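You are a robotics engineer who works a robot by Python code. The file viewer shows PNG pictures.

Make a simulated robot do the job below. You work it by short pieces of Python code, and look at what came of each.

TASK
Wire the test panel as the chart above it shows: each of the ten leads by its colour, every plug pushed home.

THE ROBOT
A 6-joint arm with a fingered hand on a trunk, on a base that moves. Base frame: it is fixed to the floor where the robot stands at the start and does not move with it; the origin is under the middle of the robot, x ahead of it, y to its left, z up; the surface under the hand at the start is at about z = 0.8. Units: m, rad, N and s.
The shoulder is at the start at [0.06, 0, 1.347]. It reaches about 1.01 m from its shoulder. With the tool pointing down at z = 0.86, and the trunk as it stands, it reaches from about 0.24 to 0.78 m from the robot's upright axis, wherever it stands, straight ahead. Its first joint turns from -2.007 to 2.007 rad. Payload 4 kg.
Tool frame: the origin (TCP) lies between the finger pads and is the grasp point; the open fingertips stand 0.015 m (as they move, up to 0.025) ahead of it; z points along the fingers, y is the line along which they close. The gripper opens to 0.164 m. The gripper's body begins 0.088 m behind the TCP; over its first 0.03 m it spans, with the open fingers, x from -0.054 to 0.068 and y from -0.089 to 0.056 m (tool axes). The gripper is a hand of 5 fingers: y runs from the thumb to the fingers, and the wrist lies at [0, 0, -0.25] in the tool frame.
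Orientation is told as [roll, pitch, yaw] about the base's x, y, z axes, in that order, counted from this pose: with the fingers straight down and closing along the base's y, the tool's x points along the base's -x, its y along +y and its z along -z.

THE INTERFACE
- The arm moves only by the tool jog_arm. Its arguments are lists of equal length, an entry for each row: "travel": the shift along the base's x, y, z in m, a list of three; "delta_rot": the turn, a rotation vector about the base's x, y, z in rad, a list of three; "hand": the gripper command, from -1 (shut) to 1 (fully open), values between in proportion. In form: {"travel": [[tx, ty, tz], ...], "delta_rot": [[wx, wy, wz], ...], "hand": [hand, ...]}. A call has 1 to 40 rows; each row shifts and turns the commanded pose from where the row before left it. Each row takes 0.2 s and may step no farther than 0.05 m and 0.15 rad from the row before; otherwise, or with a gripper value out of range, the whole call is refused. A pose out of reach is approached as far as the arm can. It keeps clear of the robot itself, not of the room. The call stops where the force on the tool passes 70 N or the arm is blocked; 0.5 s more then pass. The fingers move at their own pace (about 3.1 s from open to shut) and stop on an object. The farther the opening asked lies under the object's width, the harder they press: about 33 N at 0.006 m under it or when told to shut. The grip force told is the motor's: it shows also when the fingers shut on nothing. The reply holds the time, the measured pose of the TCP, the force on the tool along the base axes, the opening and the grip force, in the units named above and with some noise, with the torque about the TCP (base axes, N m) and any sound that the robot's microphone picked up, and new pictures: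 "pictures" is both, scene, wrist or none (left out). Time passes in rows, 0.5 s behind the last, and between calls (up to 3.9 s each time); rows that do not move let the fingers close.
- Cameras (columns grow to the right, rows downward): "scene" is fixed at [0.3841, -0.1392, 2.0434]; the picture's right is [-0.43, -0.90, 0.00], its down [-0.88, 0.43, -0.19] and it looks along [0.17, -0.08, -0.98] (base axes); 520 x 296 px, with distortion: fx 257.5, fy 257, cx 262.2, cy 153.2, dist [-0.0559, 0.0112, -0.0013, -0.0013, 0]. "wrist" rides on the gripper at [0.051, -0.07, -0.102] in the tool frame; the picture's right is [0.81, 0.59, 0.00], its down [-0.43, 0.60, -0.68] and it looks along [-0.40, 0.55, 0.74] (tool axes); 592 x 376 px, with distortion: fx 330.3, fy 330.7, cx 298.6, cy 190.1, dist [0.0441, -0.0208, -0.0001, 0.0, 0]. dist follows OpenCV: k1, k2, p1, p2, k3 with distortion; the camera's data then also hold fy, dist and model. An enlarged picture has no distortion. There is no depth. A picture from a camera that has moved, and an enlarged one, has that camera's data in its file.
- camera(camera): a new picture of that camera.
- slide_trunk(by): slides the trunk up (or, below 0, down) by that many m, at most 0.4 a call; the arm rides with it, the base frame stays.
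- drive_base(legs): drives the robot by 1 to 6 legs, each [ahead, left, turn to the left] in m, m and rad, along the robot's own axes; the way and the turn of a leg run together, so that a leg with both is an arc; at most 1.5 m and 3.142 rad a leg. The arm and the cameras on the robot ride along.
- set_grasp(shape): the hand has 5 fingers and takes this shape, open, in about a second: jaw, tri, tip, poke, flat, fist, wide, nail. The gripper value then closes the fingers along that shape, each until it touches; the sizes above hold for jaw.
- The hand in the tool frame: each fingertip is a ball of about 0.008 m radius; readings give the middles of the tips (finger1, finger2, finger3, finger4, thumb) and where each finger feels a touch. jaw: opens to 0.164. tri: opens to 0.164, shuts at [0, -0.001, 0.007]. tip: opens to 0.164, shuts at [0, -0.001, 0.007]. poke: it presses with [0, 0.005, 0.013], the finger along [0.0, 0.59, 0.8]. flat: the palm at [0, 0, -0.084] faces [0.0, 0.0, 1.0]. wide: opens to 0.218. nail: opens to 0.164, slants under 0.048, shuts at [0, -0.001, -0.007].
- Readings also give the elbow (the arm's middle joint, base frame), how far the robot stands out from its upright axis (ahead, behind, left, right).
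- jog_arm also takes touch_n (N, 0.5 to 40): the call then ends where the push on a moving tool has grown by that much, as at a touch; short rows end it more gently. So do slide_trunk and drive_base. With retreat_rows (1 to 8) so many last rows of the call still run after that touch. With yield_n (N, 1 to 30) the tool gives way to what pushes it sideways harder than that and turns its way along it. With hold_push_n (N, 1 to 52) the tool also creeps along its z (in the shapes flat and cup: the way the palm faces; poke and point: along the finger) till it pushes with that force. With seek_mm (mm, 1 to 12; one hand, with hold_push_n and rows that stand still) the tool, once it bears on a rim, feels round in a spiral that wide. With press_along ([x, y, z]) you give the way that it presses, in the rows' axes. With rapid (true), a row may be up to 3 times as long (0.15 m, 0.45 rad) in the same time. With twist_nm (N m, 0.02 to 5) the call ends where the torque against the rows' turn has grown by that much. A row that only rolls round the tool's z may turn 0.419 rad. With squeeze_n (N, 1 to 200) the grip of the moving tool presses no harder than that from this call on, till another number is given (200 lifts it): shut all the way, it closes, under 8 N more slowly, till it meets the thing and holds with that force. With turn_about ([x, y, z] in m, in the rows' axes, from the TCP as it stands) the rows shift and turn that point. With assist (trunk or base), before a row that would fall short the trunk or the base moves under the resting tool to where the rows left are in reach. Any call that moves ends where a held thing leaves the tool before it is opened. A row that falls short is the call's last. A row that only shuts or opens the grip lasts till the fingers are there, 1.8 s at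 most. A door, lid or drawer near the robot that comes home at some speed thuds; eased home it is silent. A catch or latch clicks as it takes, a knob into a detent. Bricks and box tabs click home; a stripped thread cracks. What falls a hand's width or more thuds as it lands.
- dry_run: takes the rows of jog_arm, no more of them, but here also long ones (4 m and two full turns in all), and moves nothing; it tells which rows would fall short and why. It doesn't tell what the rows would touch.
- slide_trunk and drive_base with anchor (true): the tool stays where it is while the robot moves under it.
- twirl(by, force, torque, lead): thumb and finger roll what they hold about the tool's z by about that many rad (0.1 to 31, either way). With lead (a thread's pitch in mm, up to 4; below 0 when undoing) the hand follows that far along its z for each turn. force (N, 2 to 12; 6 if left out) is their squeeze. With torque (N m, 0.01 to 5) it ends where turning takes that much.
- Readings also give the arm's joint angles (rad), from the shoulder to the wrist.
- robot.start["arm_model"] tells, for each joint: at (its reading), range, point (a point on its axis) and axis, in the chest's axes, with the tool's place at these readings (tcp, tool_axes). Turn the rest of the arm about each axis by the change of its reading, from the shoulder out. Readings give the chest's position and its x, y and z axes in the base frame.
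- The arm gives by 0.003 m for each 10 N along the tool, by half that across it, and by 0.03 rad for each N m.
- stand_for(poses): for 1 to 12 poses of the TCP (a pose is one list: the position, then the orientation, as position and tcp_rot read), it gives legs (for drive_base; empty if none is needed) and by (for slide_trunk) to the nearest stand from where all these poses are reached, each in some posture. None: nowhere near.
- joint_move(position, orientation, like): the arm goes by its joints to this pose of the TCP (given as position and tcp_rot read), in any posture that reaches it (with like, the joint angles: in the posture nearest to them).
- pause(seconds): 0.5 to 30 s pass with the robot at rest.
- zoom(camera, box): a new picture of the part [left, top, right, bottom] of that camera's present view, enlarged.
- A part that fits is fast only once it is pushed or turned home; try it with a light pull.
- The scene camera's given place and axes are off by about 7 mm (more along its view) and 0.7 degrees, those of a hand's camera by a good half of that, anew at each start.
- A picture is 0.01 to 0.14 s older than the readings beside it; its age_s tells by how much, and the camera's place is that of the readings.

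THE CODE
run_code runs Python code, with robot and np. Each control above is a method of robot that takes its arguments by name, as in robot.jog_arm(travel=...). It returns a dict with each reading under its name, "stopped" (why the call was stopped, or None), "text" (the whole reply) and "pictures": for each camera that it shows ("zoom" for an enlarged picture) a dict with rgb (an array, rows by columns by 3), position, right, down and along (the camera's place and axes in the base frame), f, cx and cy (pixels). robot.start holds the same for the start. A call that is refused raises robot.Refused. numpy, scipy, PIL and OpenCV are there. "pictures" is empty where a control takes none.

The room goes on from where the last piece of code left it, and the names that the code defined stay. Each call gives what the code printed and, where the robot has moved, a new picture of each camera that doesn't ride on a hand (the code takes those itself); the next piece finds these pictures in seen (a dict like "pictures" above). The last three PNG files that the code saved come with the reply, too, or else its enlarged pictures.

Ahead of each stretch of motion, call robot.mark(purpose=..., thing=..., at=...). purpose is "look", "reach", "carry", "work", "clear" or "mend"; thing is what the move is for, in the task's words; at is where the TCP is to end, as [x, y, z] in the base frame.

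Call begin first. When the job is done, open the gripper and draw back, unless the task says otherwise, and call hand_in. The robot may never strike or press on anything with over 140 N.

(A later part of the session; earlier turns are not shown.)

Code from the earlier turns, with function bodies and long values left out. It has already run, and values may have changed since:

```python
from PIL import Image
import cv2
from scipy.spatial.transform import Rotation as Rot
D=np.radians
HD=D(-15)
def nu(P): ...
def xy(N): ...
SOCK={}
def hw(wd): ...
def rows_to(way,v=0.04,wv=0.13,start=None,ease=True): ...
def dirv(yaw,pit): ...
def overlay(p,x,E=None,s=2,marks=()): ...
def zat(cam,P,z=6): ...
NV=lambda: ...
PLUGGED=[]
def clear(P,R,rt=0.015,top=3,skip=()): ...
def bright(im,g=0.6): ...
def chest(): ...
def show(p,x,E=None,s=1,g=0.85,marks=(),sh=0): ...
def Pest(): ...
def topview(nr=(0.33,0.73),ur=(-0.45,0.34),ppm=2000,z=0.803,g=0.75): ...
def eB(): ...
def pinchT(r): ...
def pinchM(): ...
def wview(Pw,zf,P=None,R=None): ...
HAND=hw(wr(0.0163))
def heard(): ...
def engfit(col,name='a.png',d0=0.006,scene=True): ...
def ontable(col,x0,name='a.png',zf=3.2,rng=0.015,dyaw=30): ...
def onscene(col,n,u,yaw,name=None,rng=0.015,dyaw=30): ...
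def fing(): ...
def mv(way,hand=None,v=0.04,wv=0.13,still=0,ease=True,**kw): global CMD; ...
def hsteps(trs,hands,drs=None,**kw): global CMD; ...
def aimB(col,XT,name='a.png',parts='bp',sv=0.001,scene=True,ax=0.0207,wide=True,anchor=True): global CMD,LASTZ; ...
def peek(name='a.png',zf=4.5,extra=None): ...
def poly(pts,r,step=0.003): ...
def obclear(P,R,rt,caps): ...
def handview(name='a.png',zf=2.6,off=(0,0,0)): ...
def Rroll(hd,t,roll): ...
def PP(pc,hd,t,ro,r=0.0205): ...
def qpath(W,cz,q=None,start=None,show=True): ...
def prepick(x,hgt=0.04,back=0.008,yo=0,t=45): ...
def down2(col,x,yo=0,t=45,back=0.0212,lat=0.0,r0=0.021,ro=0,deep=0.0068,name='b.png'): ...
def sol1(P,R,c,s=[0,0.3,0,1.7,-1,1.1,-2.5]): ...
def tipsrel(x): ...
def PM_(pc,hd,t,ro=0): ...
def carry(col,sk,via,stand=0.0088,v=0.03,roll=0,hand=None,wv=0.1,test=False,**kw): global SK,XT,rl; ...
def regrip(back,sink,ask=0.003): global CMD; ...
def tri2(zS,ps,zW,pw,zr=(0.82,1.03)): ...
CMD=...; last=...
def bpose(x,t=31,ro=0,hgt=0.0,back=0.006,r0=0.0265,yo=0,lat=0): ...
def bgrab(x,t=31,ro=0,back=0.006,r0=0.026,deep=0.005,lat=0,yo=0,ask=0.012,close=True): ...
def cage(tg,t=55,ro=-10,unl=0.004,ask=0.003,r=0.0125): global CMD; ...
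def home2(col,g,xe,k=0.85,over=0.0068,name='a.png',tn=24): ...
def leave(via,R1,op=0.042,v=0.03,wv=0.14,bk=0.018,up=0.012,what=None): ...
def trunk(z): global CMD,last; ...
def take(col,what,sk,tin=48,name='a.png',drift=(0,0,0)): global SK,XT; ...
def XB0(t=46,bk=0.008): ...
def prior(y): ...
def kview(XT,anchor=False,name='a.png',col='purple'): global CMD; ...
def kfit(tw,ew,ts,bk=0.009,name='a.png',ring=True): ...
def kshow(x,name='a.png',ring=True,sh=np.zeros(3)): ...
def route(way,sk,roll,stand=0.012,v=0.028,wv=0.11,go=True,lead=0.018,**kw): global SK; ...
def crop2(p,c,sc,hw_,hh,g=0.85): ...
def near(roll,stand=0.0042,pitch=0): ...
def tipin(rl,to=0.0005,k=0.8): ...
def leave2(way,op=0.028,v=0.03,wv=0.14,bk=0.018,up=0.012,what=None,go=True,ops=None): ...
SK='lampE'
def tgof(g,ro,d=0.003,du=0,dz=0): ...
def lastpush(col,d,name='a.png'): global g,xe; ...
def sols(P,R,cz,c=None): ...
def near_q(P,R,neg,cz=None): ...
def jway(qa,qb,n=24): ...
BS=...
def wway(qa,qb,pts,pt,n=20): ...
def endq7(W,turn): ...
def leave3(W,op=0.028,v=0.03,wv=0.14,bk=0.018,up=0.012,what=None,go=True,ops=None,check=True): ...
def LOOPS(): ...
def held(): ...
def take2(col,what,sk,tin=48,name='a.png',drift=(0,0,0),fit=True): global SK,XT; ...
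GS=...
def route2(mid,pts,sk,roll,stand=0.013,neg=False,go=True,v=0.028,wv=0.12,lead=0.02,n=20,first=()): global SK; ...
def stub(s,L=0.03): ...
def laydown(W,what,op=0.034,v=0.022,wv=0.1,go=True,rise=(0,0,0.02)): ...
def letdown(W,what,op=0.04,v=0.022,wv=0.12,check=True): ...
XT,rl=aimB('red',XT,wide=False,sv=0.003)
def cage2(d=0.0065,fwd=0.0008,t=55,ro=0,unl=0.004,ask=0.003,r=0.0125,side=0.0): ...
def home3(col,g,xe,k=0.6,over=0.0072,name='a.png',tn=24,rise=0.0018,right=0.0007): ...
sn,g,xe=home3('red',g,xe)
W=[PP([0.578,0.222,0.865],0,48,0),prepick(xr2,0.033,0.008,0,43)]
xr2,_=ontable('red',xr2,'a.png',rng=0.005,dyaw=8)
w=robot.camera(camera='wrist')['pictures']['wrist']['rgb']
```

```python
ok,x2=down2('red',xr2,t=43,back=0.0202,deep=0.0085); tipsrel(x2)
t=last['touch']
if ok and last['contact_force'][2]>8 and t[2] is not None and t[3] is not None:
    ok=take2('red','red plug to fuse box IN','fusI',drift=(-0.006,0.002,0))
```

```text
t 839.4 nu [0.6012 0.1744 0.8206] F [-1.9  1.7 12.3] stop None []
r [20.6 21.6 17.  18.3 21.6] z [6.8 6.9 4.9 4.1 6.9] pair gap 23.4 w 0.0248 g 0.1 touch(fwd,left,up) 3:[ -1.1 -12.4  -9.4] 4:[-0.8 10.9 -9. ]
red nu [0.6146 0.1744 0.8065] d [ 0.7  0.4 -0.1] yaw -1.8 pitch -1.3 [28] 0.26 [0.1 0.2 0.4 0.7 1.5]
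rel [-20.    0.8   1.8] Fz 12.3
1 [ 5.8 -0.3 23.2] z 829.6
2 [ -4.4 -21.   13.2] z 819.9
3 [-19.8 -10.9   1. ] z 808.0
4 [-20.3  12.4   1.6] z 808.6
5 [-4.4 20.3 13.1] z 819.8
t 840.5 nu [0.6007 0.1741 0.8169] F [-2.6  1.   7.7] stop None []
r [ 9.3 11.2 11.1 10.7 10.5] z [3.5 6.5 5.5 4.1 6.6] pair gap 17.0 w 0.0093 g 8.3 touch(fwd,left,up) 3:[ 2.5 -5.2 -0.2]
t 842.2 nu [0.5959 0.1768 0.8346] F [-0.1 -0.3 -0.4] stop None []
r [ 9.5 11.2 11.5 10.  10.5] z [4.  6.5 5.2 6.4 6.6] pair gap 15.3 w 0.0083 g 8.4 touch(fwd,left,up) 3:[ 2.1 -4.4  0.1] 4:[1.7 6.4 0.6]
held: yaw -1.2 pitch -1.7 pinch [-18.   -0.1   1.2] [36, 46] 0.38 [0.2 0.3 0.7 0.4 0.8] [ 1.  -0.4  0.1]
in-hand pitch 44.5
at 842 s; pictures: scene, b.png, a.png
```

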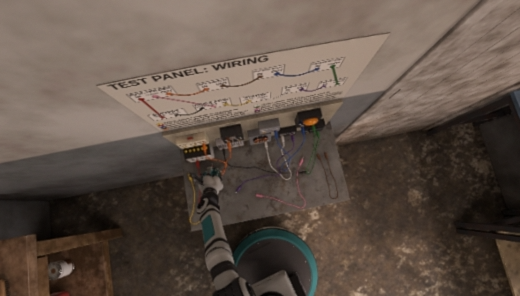

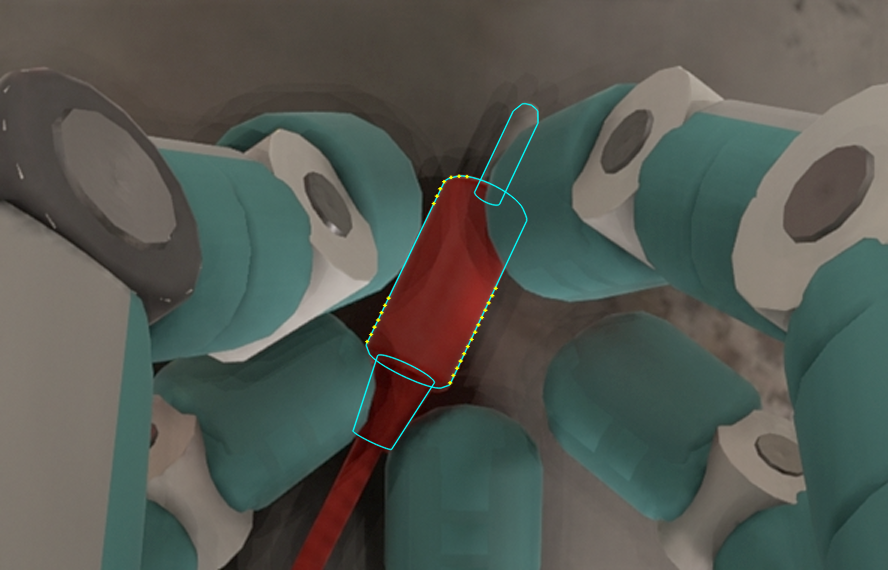

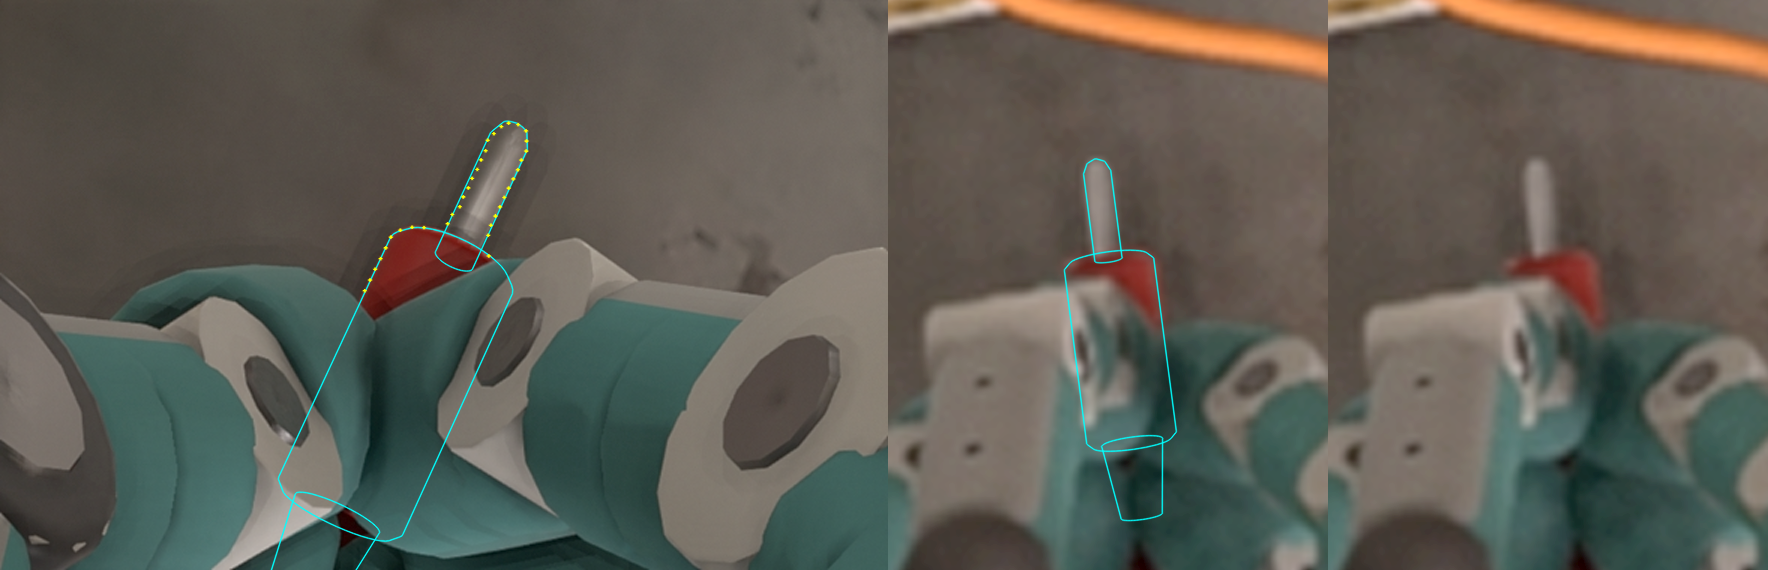

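```python
way=[([0.572,0.205,0.875],0,44,0),([0.565,0.25,0.95],0,44,0),([0.595,0.245,1.008],0,44.5,0)]
ok=route(way,'fusI',0,stand=0.009,v=0.024,lead=0.016)
if ok: XT,rl=aimB('red',XT)
Image.fromarray(topview((0.33,0.70),(0.05,0.34),3000)).save('b.png')
```

```text
clear (25.9, 'fus', 'f1.1') blue (289.1, 'f2.2') orange (-11.2, 'f2.1') in [(12.4, 'fus', 'f1.1'), (35.5, 'plug_fusO', 'f2.1')]
t 847.3 nu [0.6388 0.2373 1.0273] err [-0.1 -1.3  0.5] F [ 0.2 -0.1 -0.1] stop None []
r [ 9.5 11.2 11.5 10.5 10.5] z [4.  6.5 5.2 5.1 6.6] pair gap 15.8 w 0.0083 g 8.2 touch(fwd,left,up) 3:[ 3.4 -4.9 -0.3]
cands [(np.float64(34.4), [-2.1, -2.4]), (np.float64(34.1), [-2.0, -2.1]), (np.float64(34.0), [-2.0, -2.0]), (np.float64(33.8), [-2.0, -1.9]), (np.float64(21.8), [4.0, 10.8])]
ring [-1.2 -2.4  0.3] 96 scene [-0.3  0.2 -0. ] 0.92 | ball rel [-6.6  1.1 -1.3] yaw -0.4 pitch 2.4 pinch [-19.6   0.7   4.7] [37, 47] 0.23 [0.1 0.2 0.4 0.4 0.8] sh [-0.1 -0.2 -0.1]
at 851 s; pictures: scene, a.png, b.png
```

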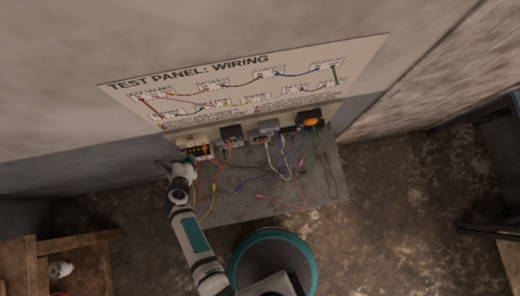

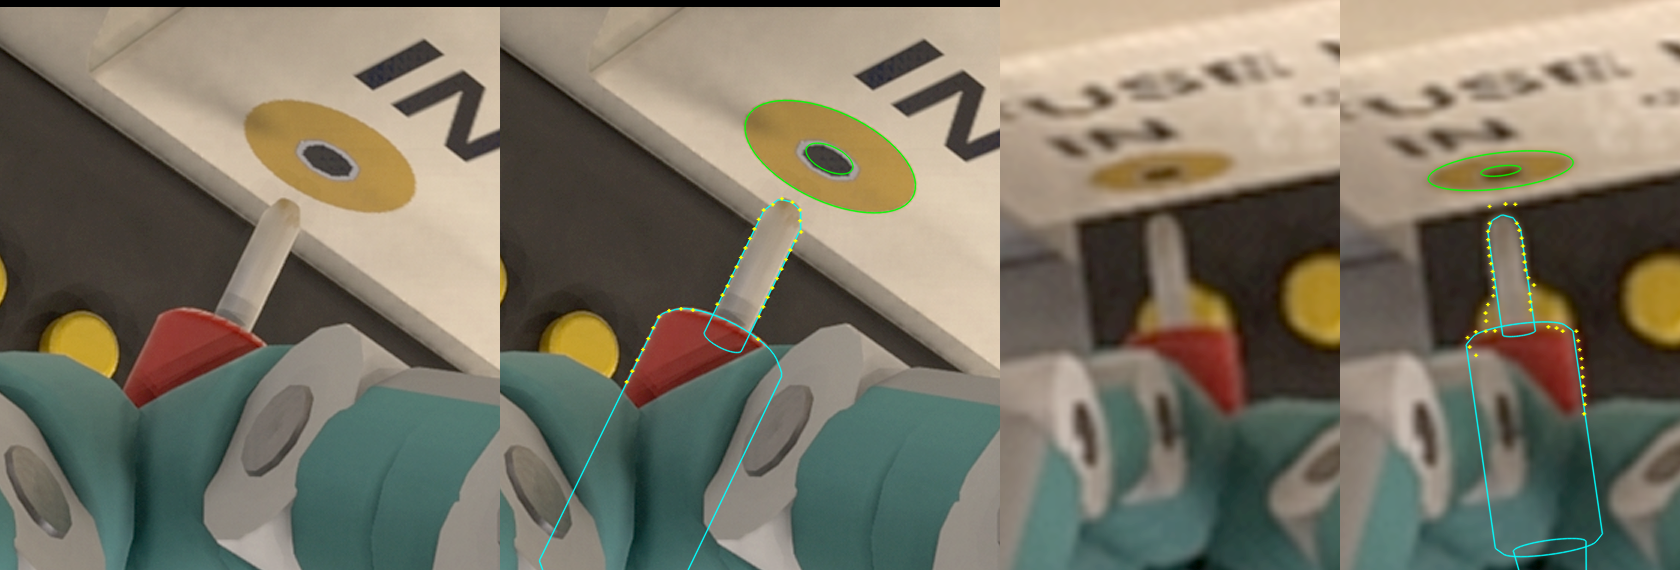

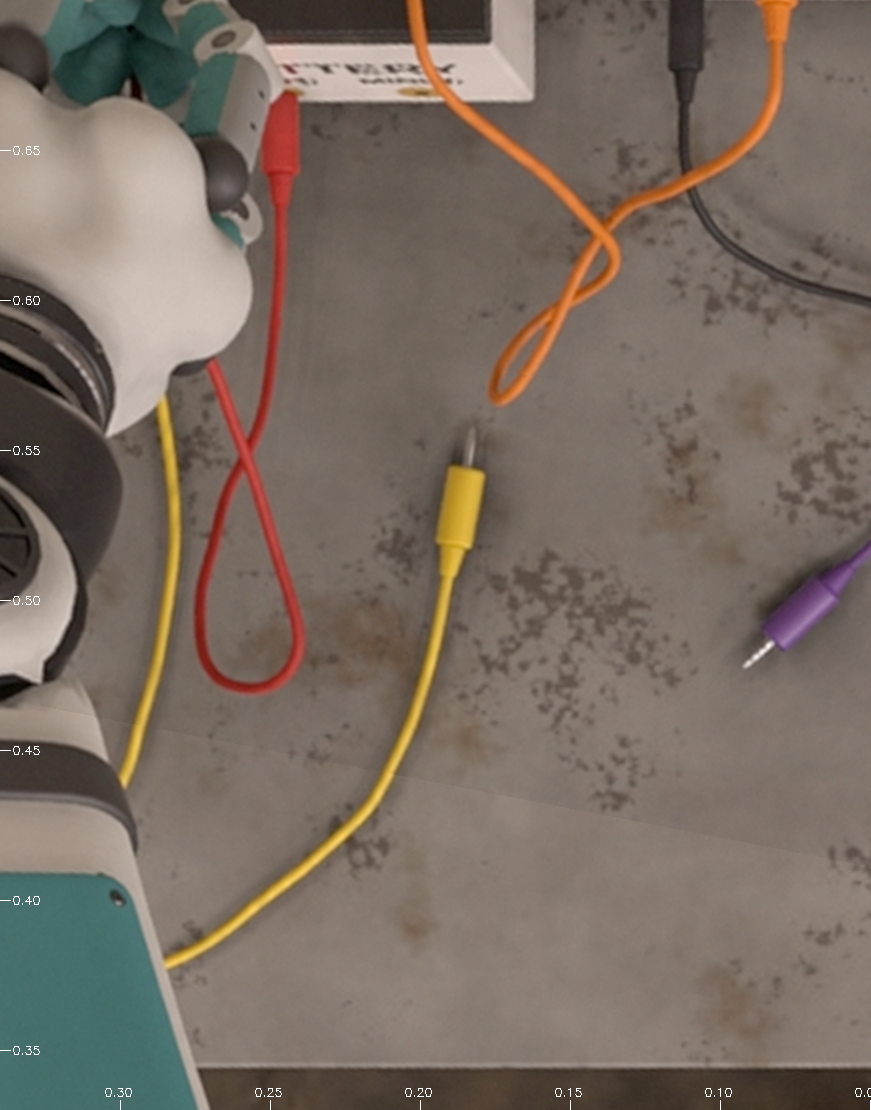

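```python
def closein(col,to=-0.0036,sv=0.003,auto=True):
    global XT,rl
    mv([(CMD[0]+xy([to-rl[0],-rl[1],-rl[2]]),CMD[1])],v=0.004,ease=False); XT,rl=aimB(col,XT,'b.png',wide=False,sv=sv)
    if auto and np.hypot(rl[1],rl[2])<0.0016 and -0.0055<rl[0]<-0.0025:
        tipin(rl,k=0.85); peek('a.png'); print(nu(np.array(last['contact_force'])))
robot.mark(purpose='work',thing='red plug into fuse box IN',at=(CMD[0]+NV()*0.02).tolist())
closein('red')
```

```text
t 851.6 nu [0.6409 0.2372 1.0287] err [-2.1 -2.2  0.7] F [ 0.8  0.6 -0.2] stop None []
cands [(np.float64(36.1), [-3.2, -4.7])]
ring [-0.3 -0.6  0. ] 86 scene [-0.3  0.2 -0. ] 0.92 | ball rel [-3.9 -0.4  0.2] yaw 0.0 pitch 3.8 pinch [-19.7   1.1   5.8] [38, 47] 0.29 [0.1 0.2 0.4 0.4 1. ] sh [ 0.1 -0.1  0. ]
t 855.0 nu [0.6468 0.2379 1.0276] err [-0.  -1.6 -0.5] F [-1.  -0.7  0.2] stop None []
r [ 9.5 11.2 11.5 10.5 10.5] z [4.  6.5 5.2 5.1 6.6] pair gap 15.8 w 0.0083 g 8.2 touch(fwd,left,up) 3:[ 2.1 -5.5 -0.3] 4:[2.3 6.3 0.4]
[-0.9662 -0.6607  0.2   ]
at 855 s; pictures: scene, b.png, a.png
```

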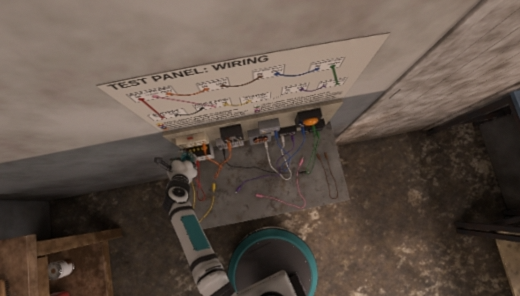

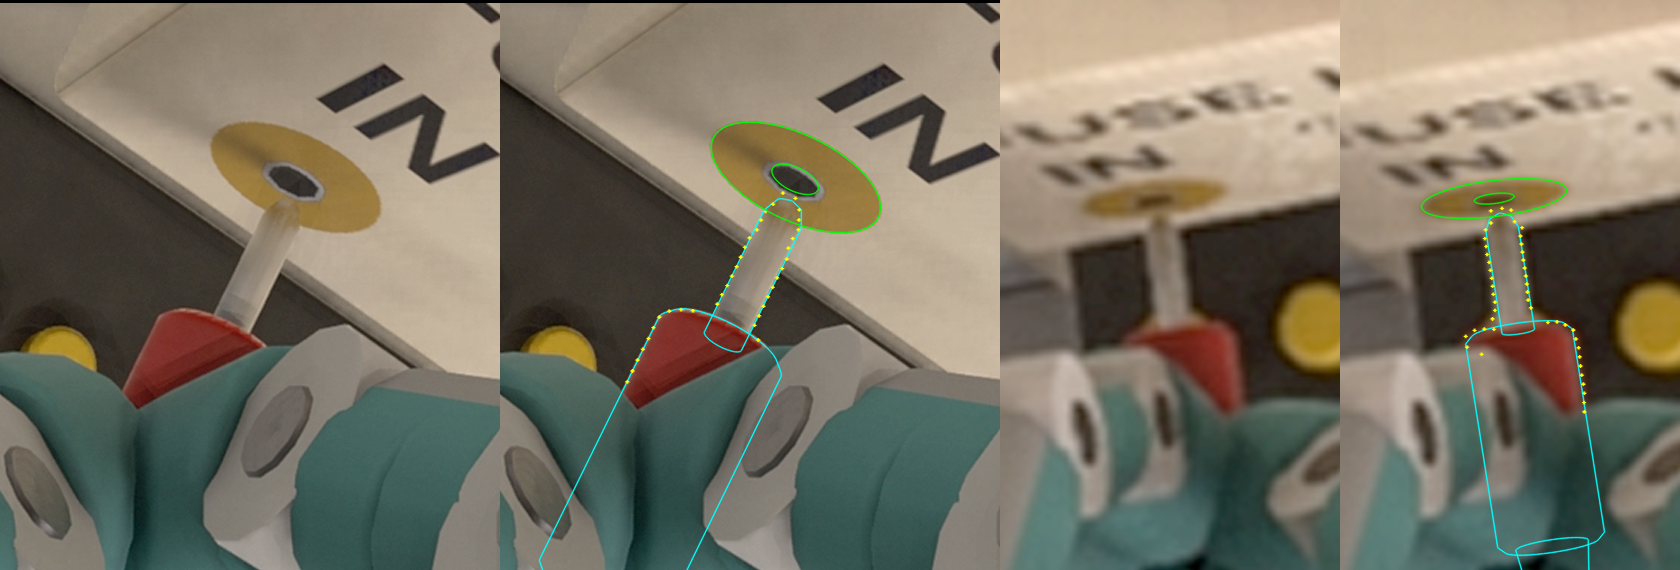

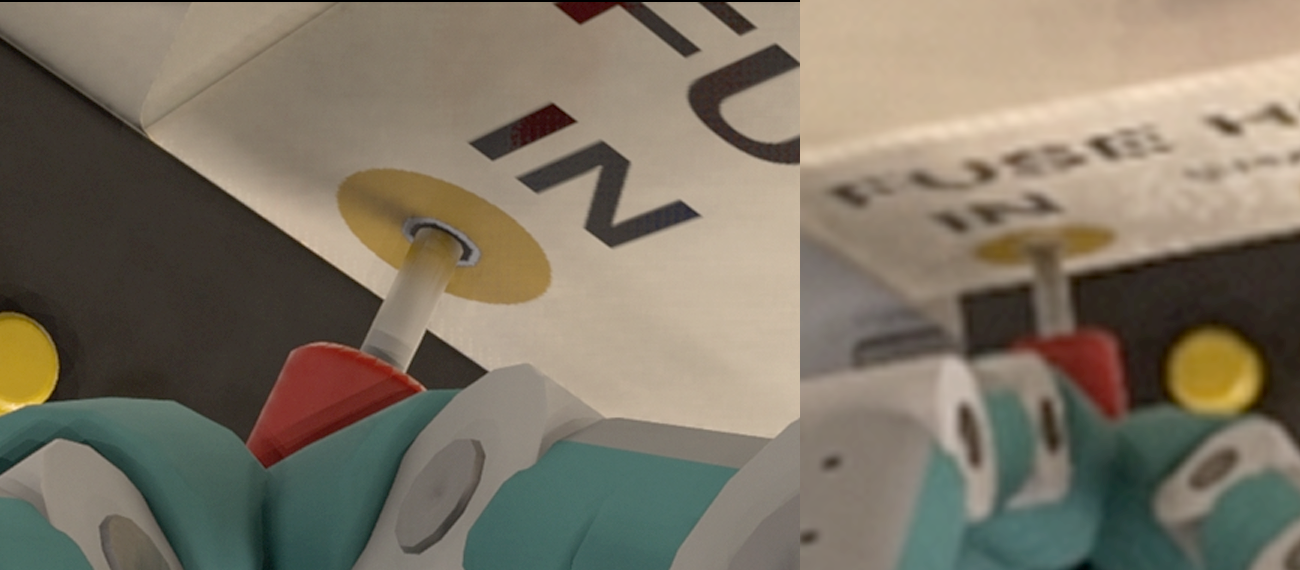

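```python
def feedcage(col,ro,fwd=0.0005,adv=0.0066,**kw):
    global g,xe
    mv([(CMD[0]+NV()*adv,CMD[1])],v=0.0023,ease=False); fing()
    g,xe=engfit(col,'b.png',0.007)
    if g<0.009 and held(): cage2(ro=ro,fwd=fwd,**kw); g,xe=engfit(col,'a.png',g)
feedcage('red',0,fwd=-0.0003)
```

```text
t 858.0 nu [0.6516 0.2383 1.0267] err [-1.8 -0.5 -1.2] F [-5.3 -0.1  1.1] stop None []
r [ 9.5 11.2 11.5 11.1 10.5] z [4.  6.5 5.2 5.8 6.6] pair gap 15.2 w 0.0083 g 8.3 touch(fwd,left,up) 3:[ 2.  -5.   0.6] 4:[3.5 6.2 0.1]
gap 6.9 yaw -1.1 pitch 3.9 pinch rel [-38.7   0.9   0.7] ring [-0.8 -1.3  0.2] 85 [10, 18] [0.2 0.3 0.6 0.9 1.8]
clear [(14.8, 'fus', 'f1.0'), (29.4, 'plug_fusO', 'f2.1')] [('BS', 313.7), ('OS', 36.2), ('GS', 469.6)]
t 863.0 nu [0.6498 0.2365 1.0221] F [-1.7 -0.2  1. ] stop None []
r [10.7  9.  13.6 14.1  9.1] z [8.3 6.5 6.7 6.8 6.8] pair gap 16.5 w 0.0047 g 7.6 touch(fwd,left,up) 3:[ 2.6 -4.5  2.9] 4:[1.6 4.2 2.5]
gap 6.9 yaw 0.2 pitch 5.3 pinch rel [-39.3   0.1  -7.2] ring [-0.7 -1.8  0.2] 67 [12, 18] [0.2 0.3 0.6 1.  1.8]
at 863 s; pictures: scene, b.png, a.png
```

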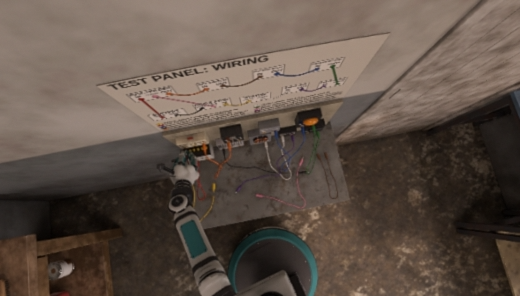

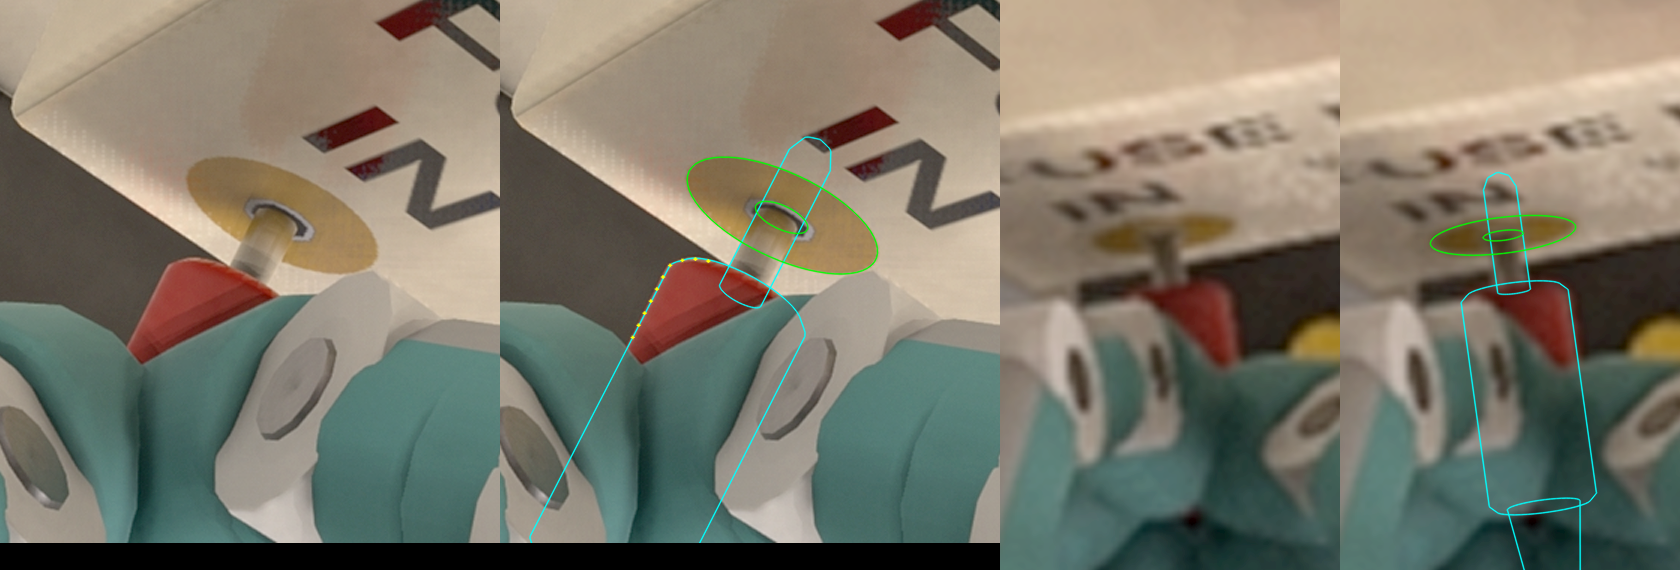

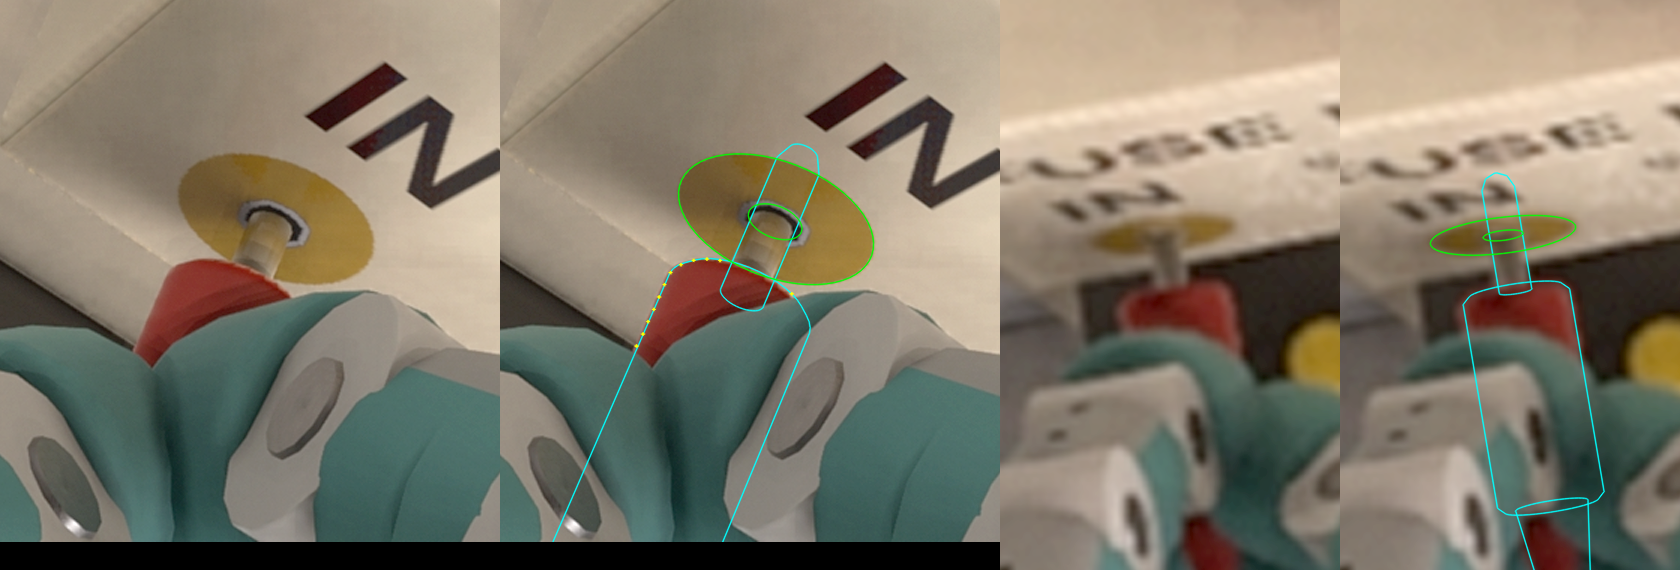

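```python
sn,g,xe=home3('red',g,xe,k=0.75); print(sn,PLUGGED)
```

```text
t 864.6 nu [0.6577 0.2364 1.028 ] err [-6.6  0.5  1.4] F [-9.9  1.2  0.5] stop None ['heard: snap']
r [ 9.1  9.5 11.5 13.5  8.2] z [6.6 7.1 6.8 7.  6.2] pair gap 17.9 w 0.0038 g 8.1 touch(fwd,left,up) 2:[ 6.8 -5.2  5.3] 3:[ 1.5 -4.2  0.5] 4:[0.4 2.7 0.8]
t 865.3 nu [0.6569 0.2353 1.0269] err [ 1.  -0.7 -0.1] F [ 3.2  0.7 -0.6] stop None []
r [ 9.1  8.6 11.5 12.8  8.2] z [6.6 6.6 6.8 6.1 6.2] pair gap 17.5 w 0.0034 g 7.8 touch(fwd,left,up) 3:[ 1.6 -5.5  0.8] 4:[0.6 3.3 0.3] 5:[8.  3.5 6.5]
gap -0.0 yaw 1.2 pitch -0.2 pinch rel [-31.2  -0.3  -0. ] ring [-1.2 -2.3  0.2] 22 [14, 13] [0.1 0.3 0.5 1.4 2.3]
True ['coilE', 'spaI', 'lampI', 'flaO', 'keyI', 'fusO', 'staP', 'spaO', 'lampE', 'regE', 'bat+', 'fusI']
at 865 s; pictures: scene, a.png
```

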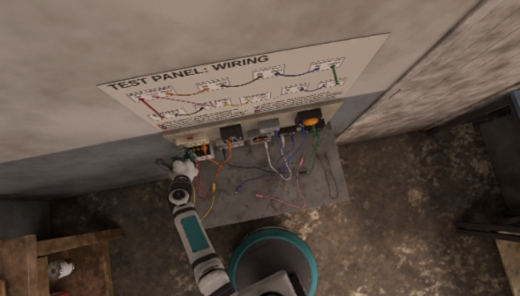

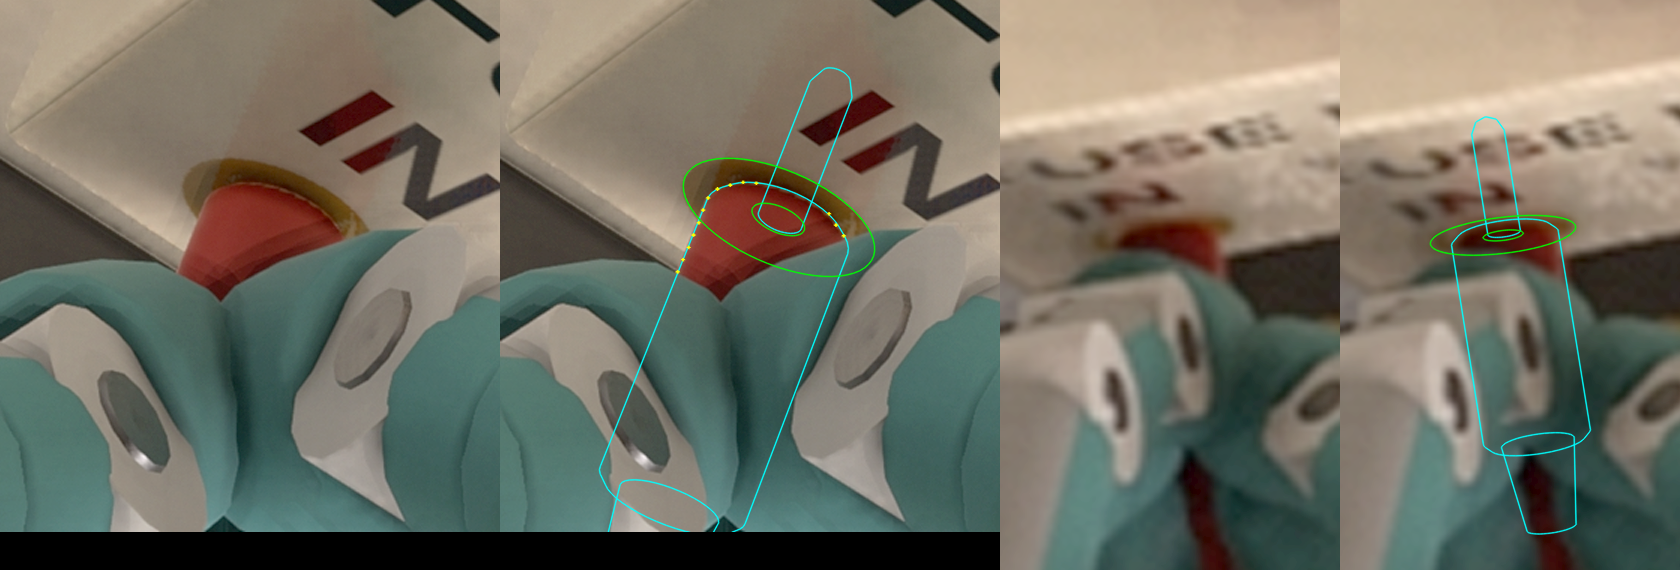

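```python
RS=poly([(0.652,0.238,1.016),(0.62,0.238,1.003),(0.585,0.238,0.972),(0.55,0.235,0.93),(0.51,0.228,0.885),(0.478,0.23,0.858),(0.47,0.25,0.85),(0.49,0.263,0.843),(0.54,0.25,0.835),(0.58,0.24,0.838),(0.624,0.238,0.844)],0.002)
Image.fromarray(topview()).save('b.png')
xp2,i=onscene('pink',0.568,-0.247,-38,'a.png',0.006,10)
print(last['joint angles'])
for t in (31,37,43):
  for yo in (0,10):
    P,R=bpose(xp2,t,0,0,0.0065,0.0255,yo); a_,b_=sols(P,R,1.028); print(t,yo,clear(P,R,0.0255,1,skip=('table',)),obclear(P,R,0.0255,BS),obclear(P,R,0.0255,GS),np.round(a_,2),np.round(b_[4:],2))
```

```text
pink nu [ 0.5691 -0.248   0.8064] yaw -36.5 [74] 1.26 [0.1 0.2 0.4 0.6 1.7]
[-0.183, 0.332, 0.0, 1.752, 2.107, -0.394, 0.028]
31 0 [(42.1, 'plug_spaO', 'f5.2')] (-6.8, 'cam') (-11.7, 'f2.1') [ 0.63  0.55  0.    1.84 -0.54  0.26  2.63] [ 2.6  -0.26 -0.51]
31 10 [(48.0, 'plug_spaO', 'f5.1')] (-6.9, 'cam') (-9.4, 'f2.1') [ 0.67  0.54  0.    1.85 -0.12  0.21  2.04] [ 3.03 -0.21 -1.1 ]
37 0 [(46.0, 'plug_spaO', 'f5.1')] (-7.7, 'cam') (-10.6, 'f2.1') [ 0.62  0.53  0.    1.92 -1.21  0.17 -2.98] [ 1.93 -0.17  0.17]
37 10 [(51.2, 'plug_spaO', 'f5.1')] (-13.6, 'cam') (-8.8, 'f2.1') [ 0.66  0.52  0.    1.94 -0.64  0.05  2.57] [ 2.5  -0.05 -0.58]
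43 0 [(49.3, 'plug_spaO', 'f5.1')] (-15.5, 'cam') (-9.6, 'f2.1') [ 0.6   0.52  0.    1.99 -2.06  0.22 -2.12] [ 1.08 -0.22  1.02]
43 10 [(54.0, 'plug_spaO', 'f5.1')] (-13.9, 'cam') (-8.5, 'f2.1') [ 0.66  0.51  0.    2.01 -2.88  0.13 -1.48] [ 0.26 -0.13  1.66]
at 865 s; pictures: b.png, a.png
```

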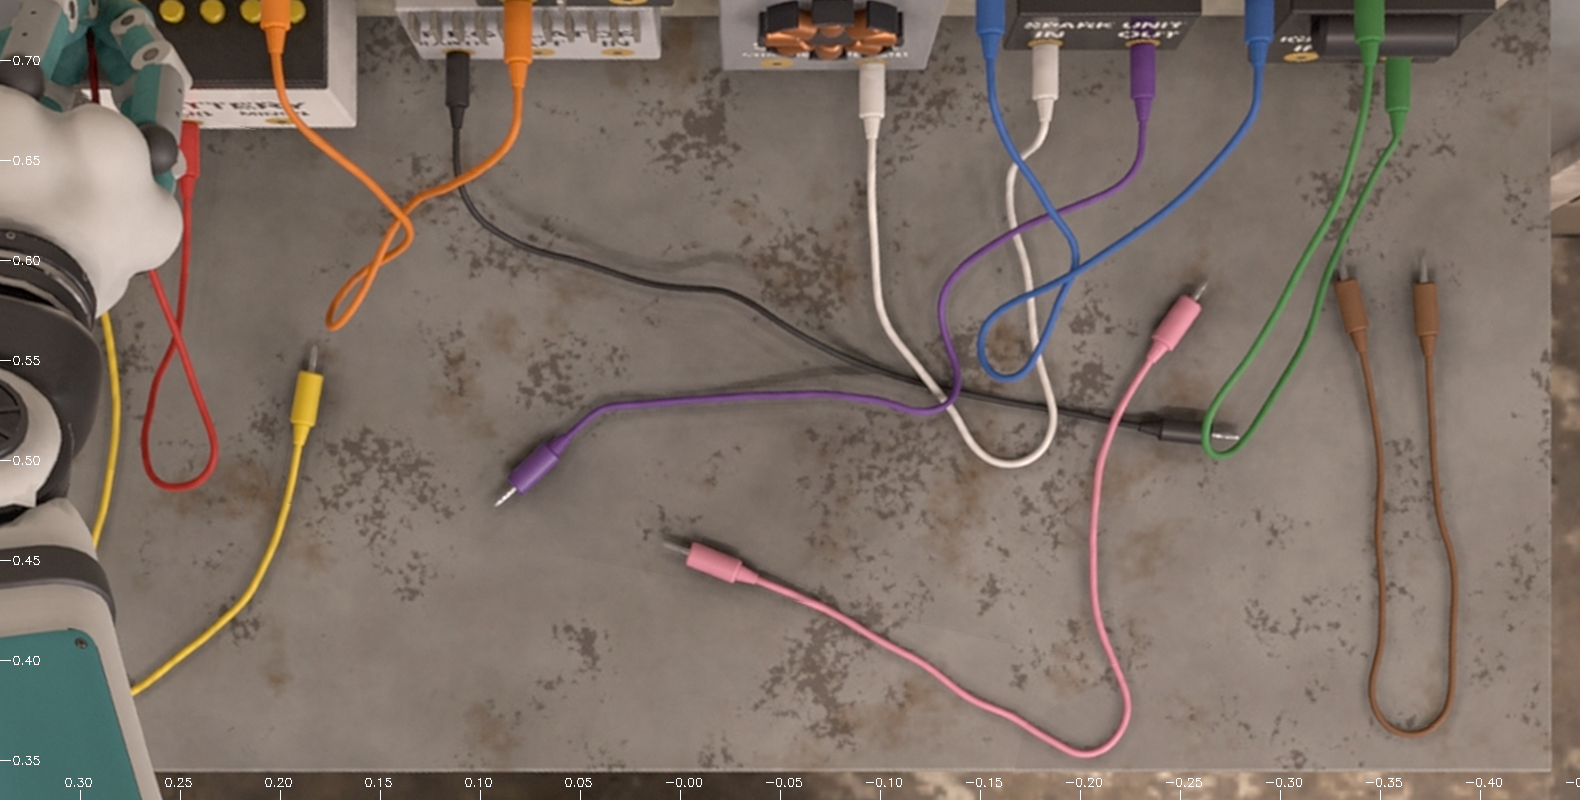

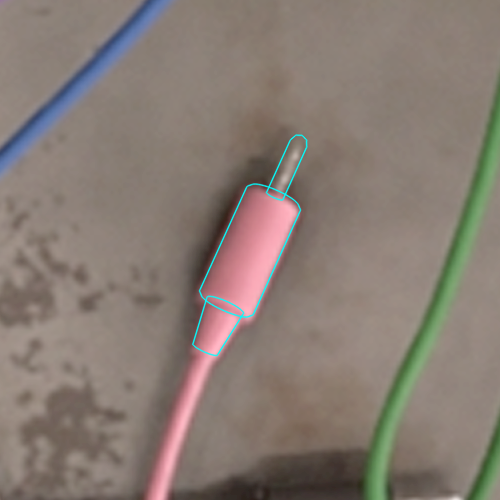

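```python
A=PP([0.56,0.225,1.035],-3,50,0); B=PP([0.475,-0.185,0.895],-36,35,0); C=PP([0.53,-0.219,0.866],-36.5,34,0); E_=bpose(xp2,34,0,0.033,0.014)
qa=near_q(*A,True); qb=near_q(*B,True); print(np.round(qa,2),np.round(qb,2))
W,Q=wway(qa,qb,[(0.48,0.13,1.02),(0.45,-0.05,0.96)],pinchT(0.0205),20); print(np.round(Q.min(0),2),np.round(Q.max(0),2))
W=[A]+W+[C,E_]; qpath(W[-3:],chest()[2],q=Q[-2],start=W[-4])
leave3(W,op=0.035,what='pink plug, to draw it off the black lead',v=0.036,ops=[hw(0.03)]*8+[hw(0.035)])
xp2,_=ontable('pink',xp2,'a.png',rng=0.005,dyaw=8)
zs=zat('scene',xy([0.55,-0.22,0.9]),6); Image.fromarray(bright(overlay(zs,None,None,2.5),0.8)).save('b.png')
```

```text
[-0.26  0.1   0.    1.99  2.11 -0.5   0.11] [ 0.56  0.14  0.    2.22  2.39 -0.27 -0.27]
[-0.24 -0.2   0.    2.05  2.12 -0.49 -0.27] [ 0.56  0.14  0.    2.41  2.39 -0.27  0.09]
    [ 0.56  0.14  0.    2.22  2.39 -0.27 -0.27] min|q6| 0.27
    [ 0.6   0.34  0.    2.02  2.47 -0.26 -0.36] min|q6| 0.26
    [ 0.62  0.46  0.    1.9   2.49 -0.25 -0.4 ] min|q6| 0.25
clear (20.5, 'fus', 'f1.0') [('BS', (-10.1, 'f5.2')), ('OS', (57.3, 'f2.0')), ('GS', (-9.9, 'f2.0')), ('RS', (23.7, 'f4.0'))]
t 871.2 nu [ 0.5674 -0.2491  0.8583] err [-1.5 -1.2 -1. ] F [-0.1  0.1 -0.1] stop None [] q [0.62, 0.459, 0.0, 1.913, 2.484, -0.236, -0.394]
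pink nu [ 0.5666 -0.2524  0.8064] d [-2.5 -4.4  0. ] yaw -29.5 pitch -1.1 [0] None [ 5.   5.   0.4 17.2  1.7]
at 871 s; pictures: scene, a.png, b.png
```

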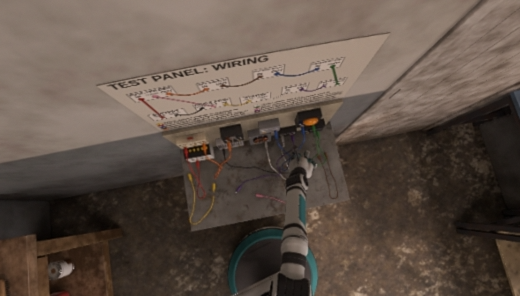

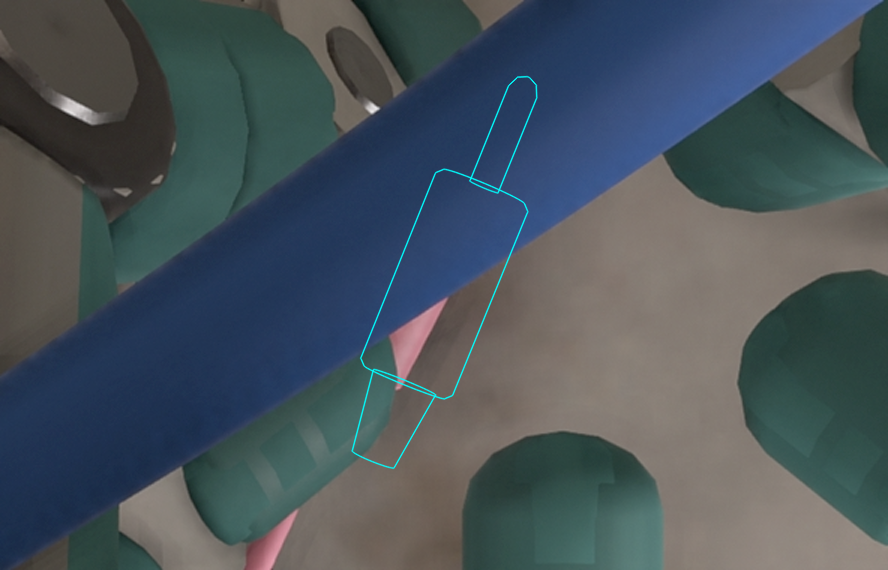

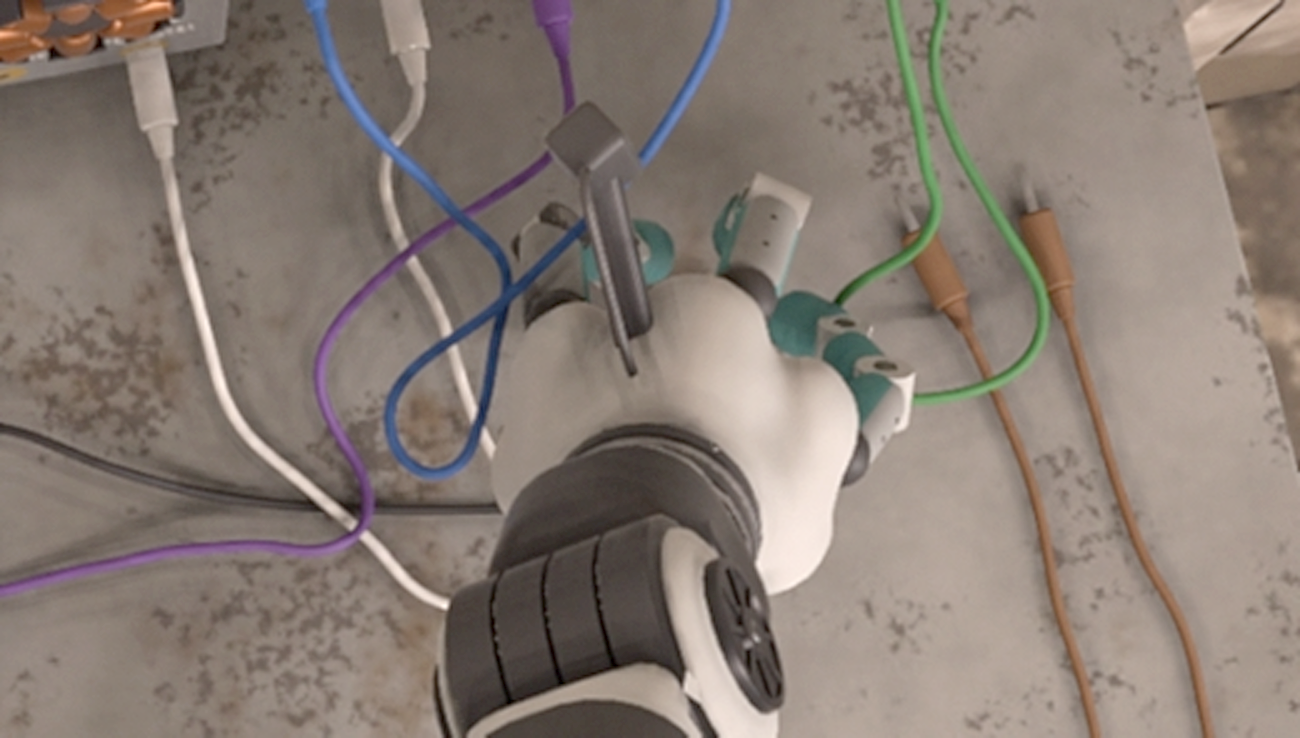

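```python
xp2=np.r_[xy([0.5688,-0.248,0.8064]),HD+D(-36.5),0]
z=wview(xp2[:3],3.0); Image.fromarray(show(z,xp2,None,1.5,0.7)).save('a.png')
w=robot.camera(camera='wrist')['pictures']['wrist']['rgb']; Image.fromarray(bright(cv2.resize(w,None,fx=2,fy=2,interpolation=cv2.INTER_CUBIC),0.8)).save('c.png')
```

```text
at 871 s; pictures: a.png, c.png
```

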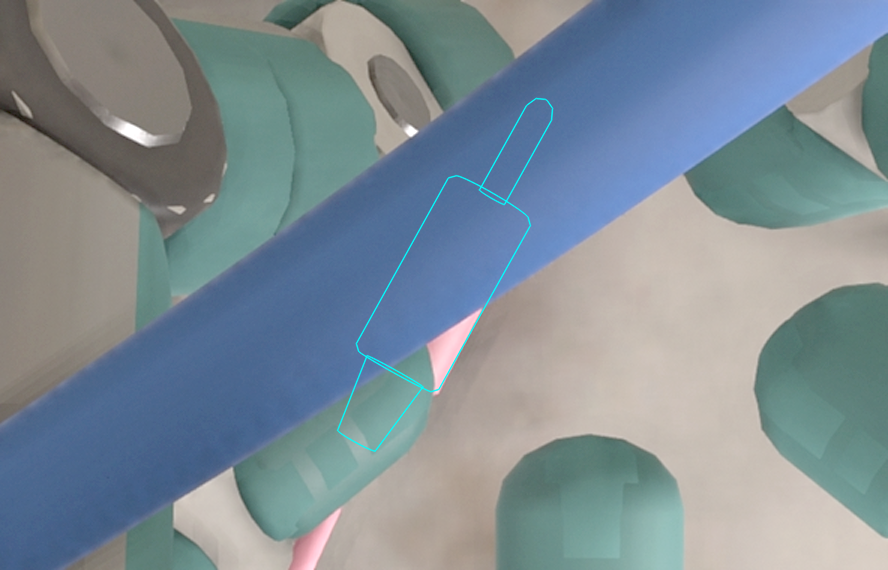

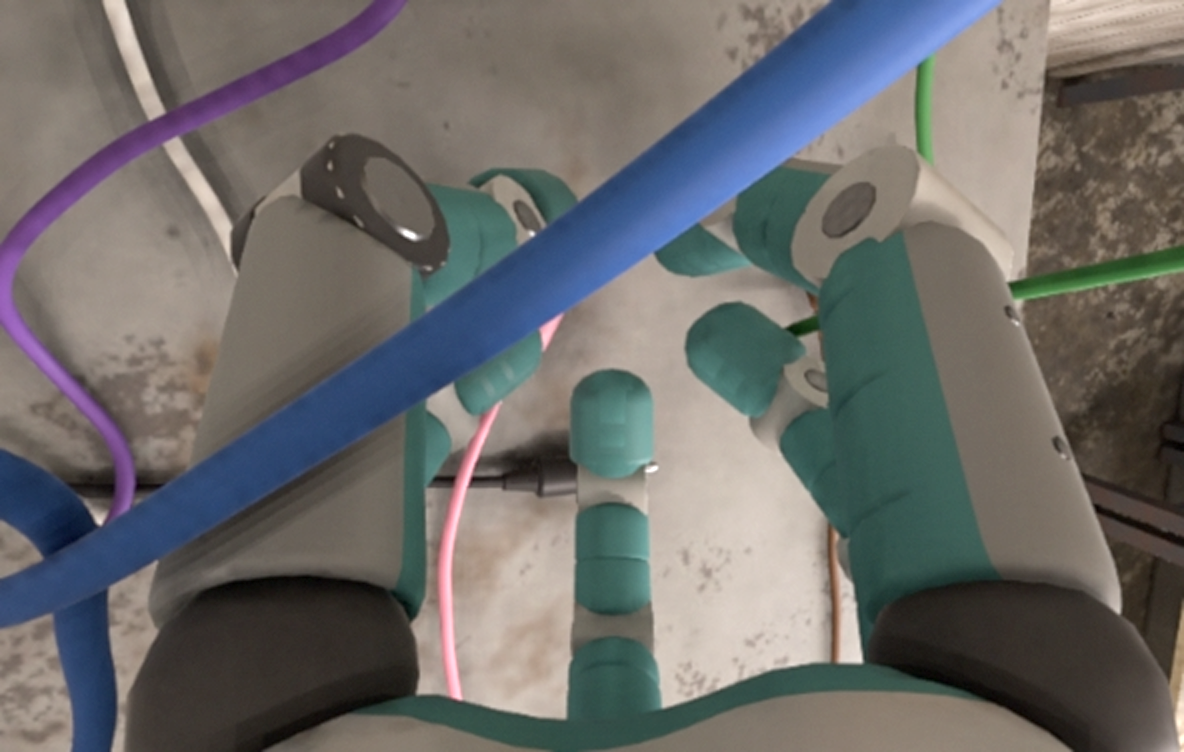

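```python
ok=bgrab(xp2,t=34,back=0.0065,r0=0.0255); print(ok,last['joint angles']); handview('a.png',zf=1.6)
```

```text
t 873.8 nu [ 0.5731 -0.2512  0.8233] F [-0.8  0.5  6. ] stop None []
r [25.4 25.5 24.3 23.  26. ] z [6.3 6.2 5.5 5.7 6.7] pair gap 28.8 w 0.0354 g 0.1 touch(fwd,left,up) 3:[ -1.3 -14.9  -8.3] 4:[-1.9 14.3 -9. ]
rel [-7.  -0.6  1.7]
t 875.0 nu [ 0.5735 -0.2509  0.8213] F [-0.3  0.6  1. ] stop None []
r [10.6 10.2 15.  13.8 10.9] z [3.1 2.7 4.7 4.2 4.7] pair gap 22.3 w 0.0172 g 7.6 touch(fwd,left,up) 3:[ 1.8 -6.6  0.8] 4:[1.3 6.3 0.7]
True [0.618, 0.543, 0.0, 1.89, 2.271, -0.195, -0.168]
at 875 s; pictures: scene, a.png
```

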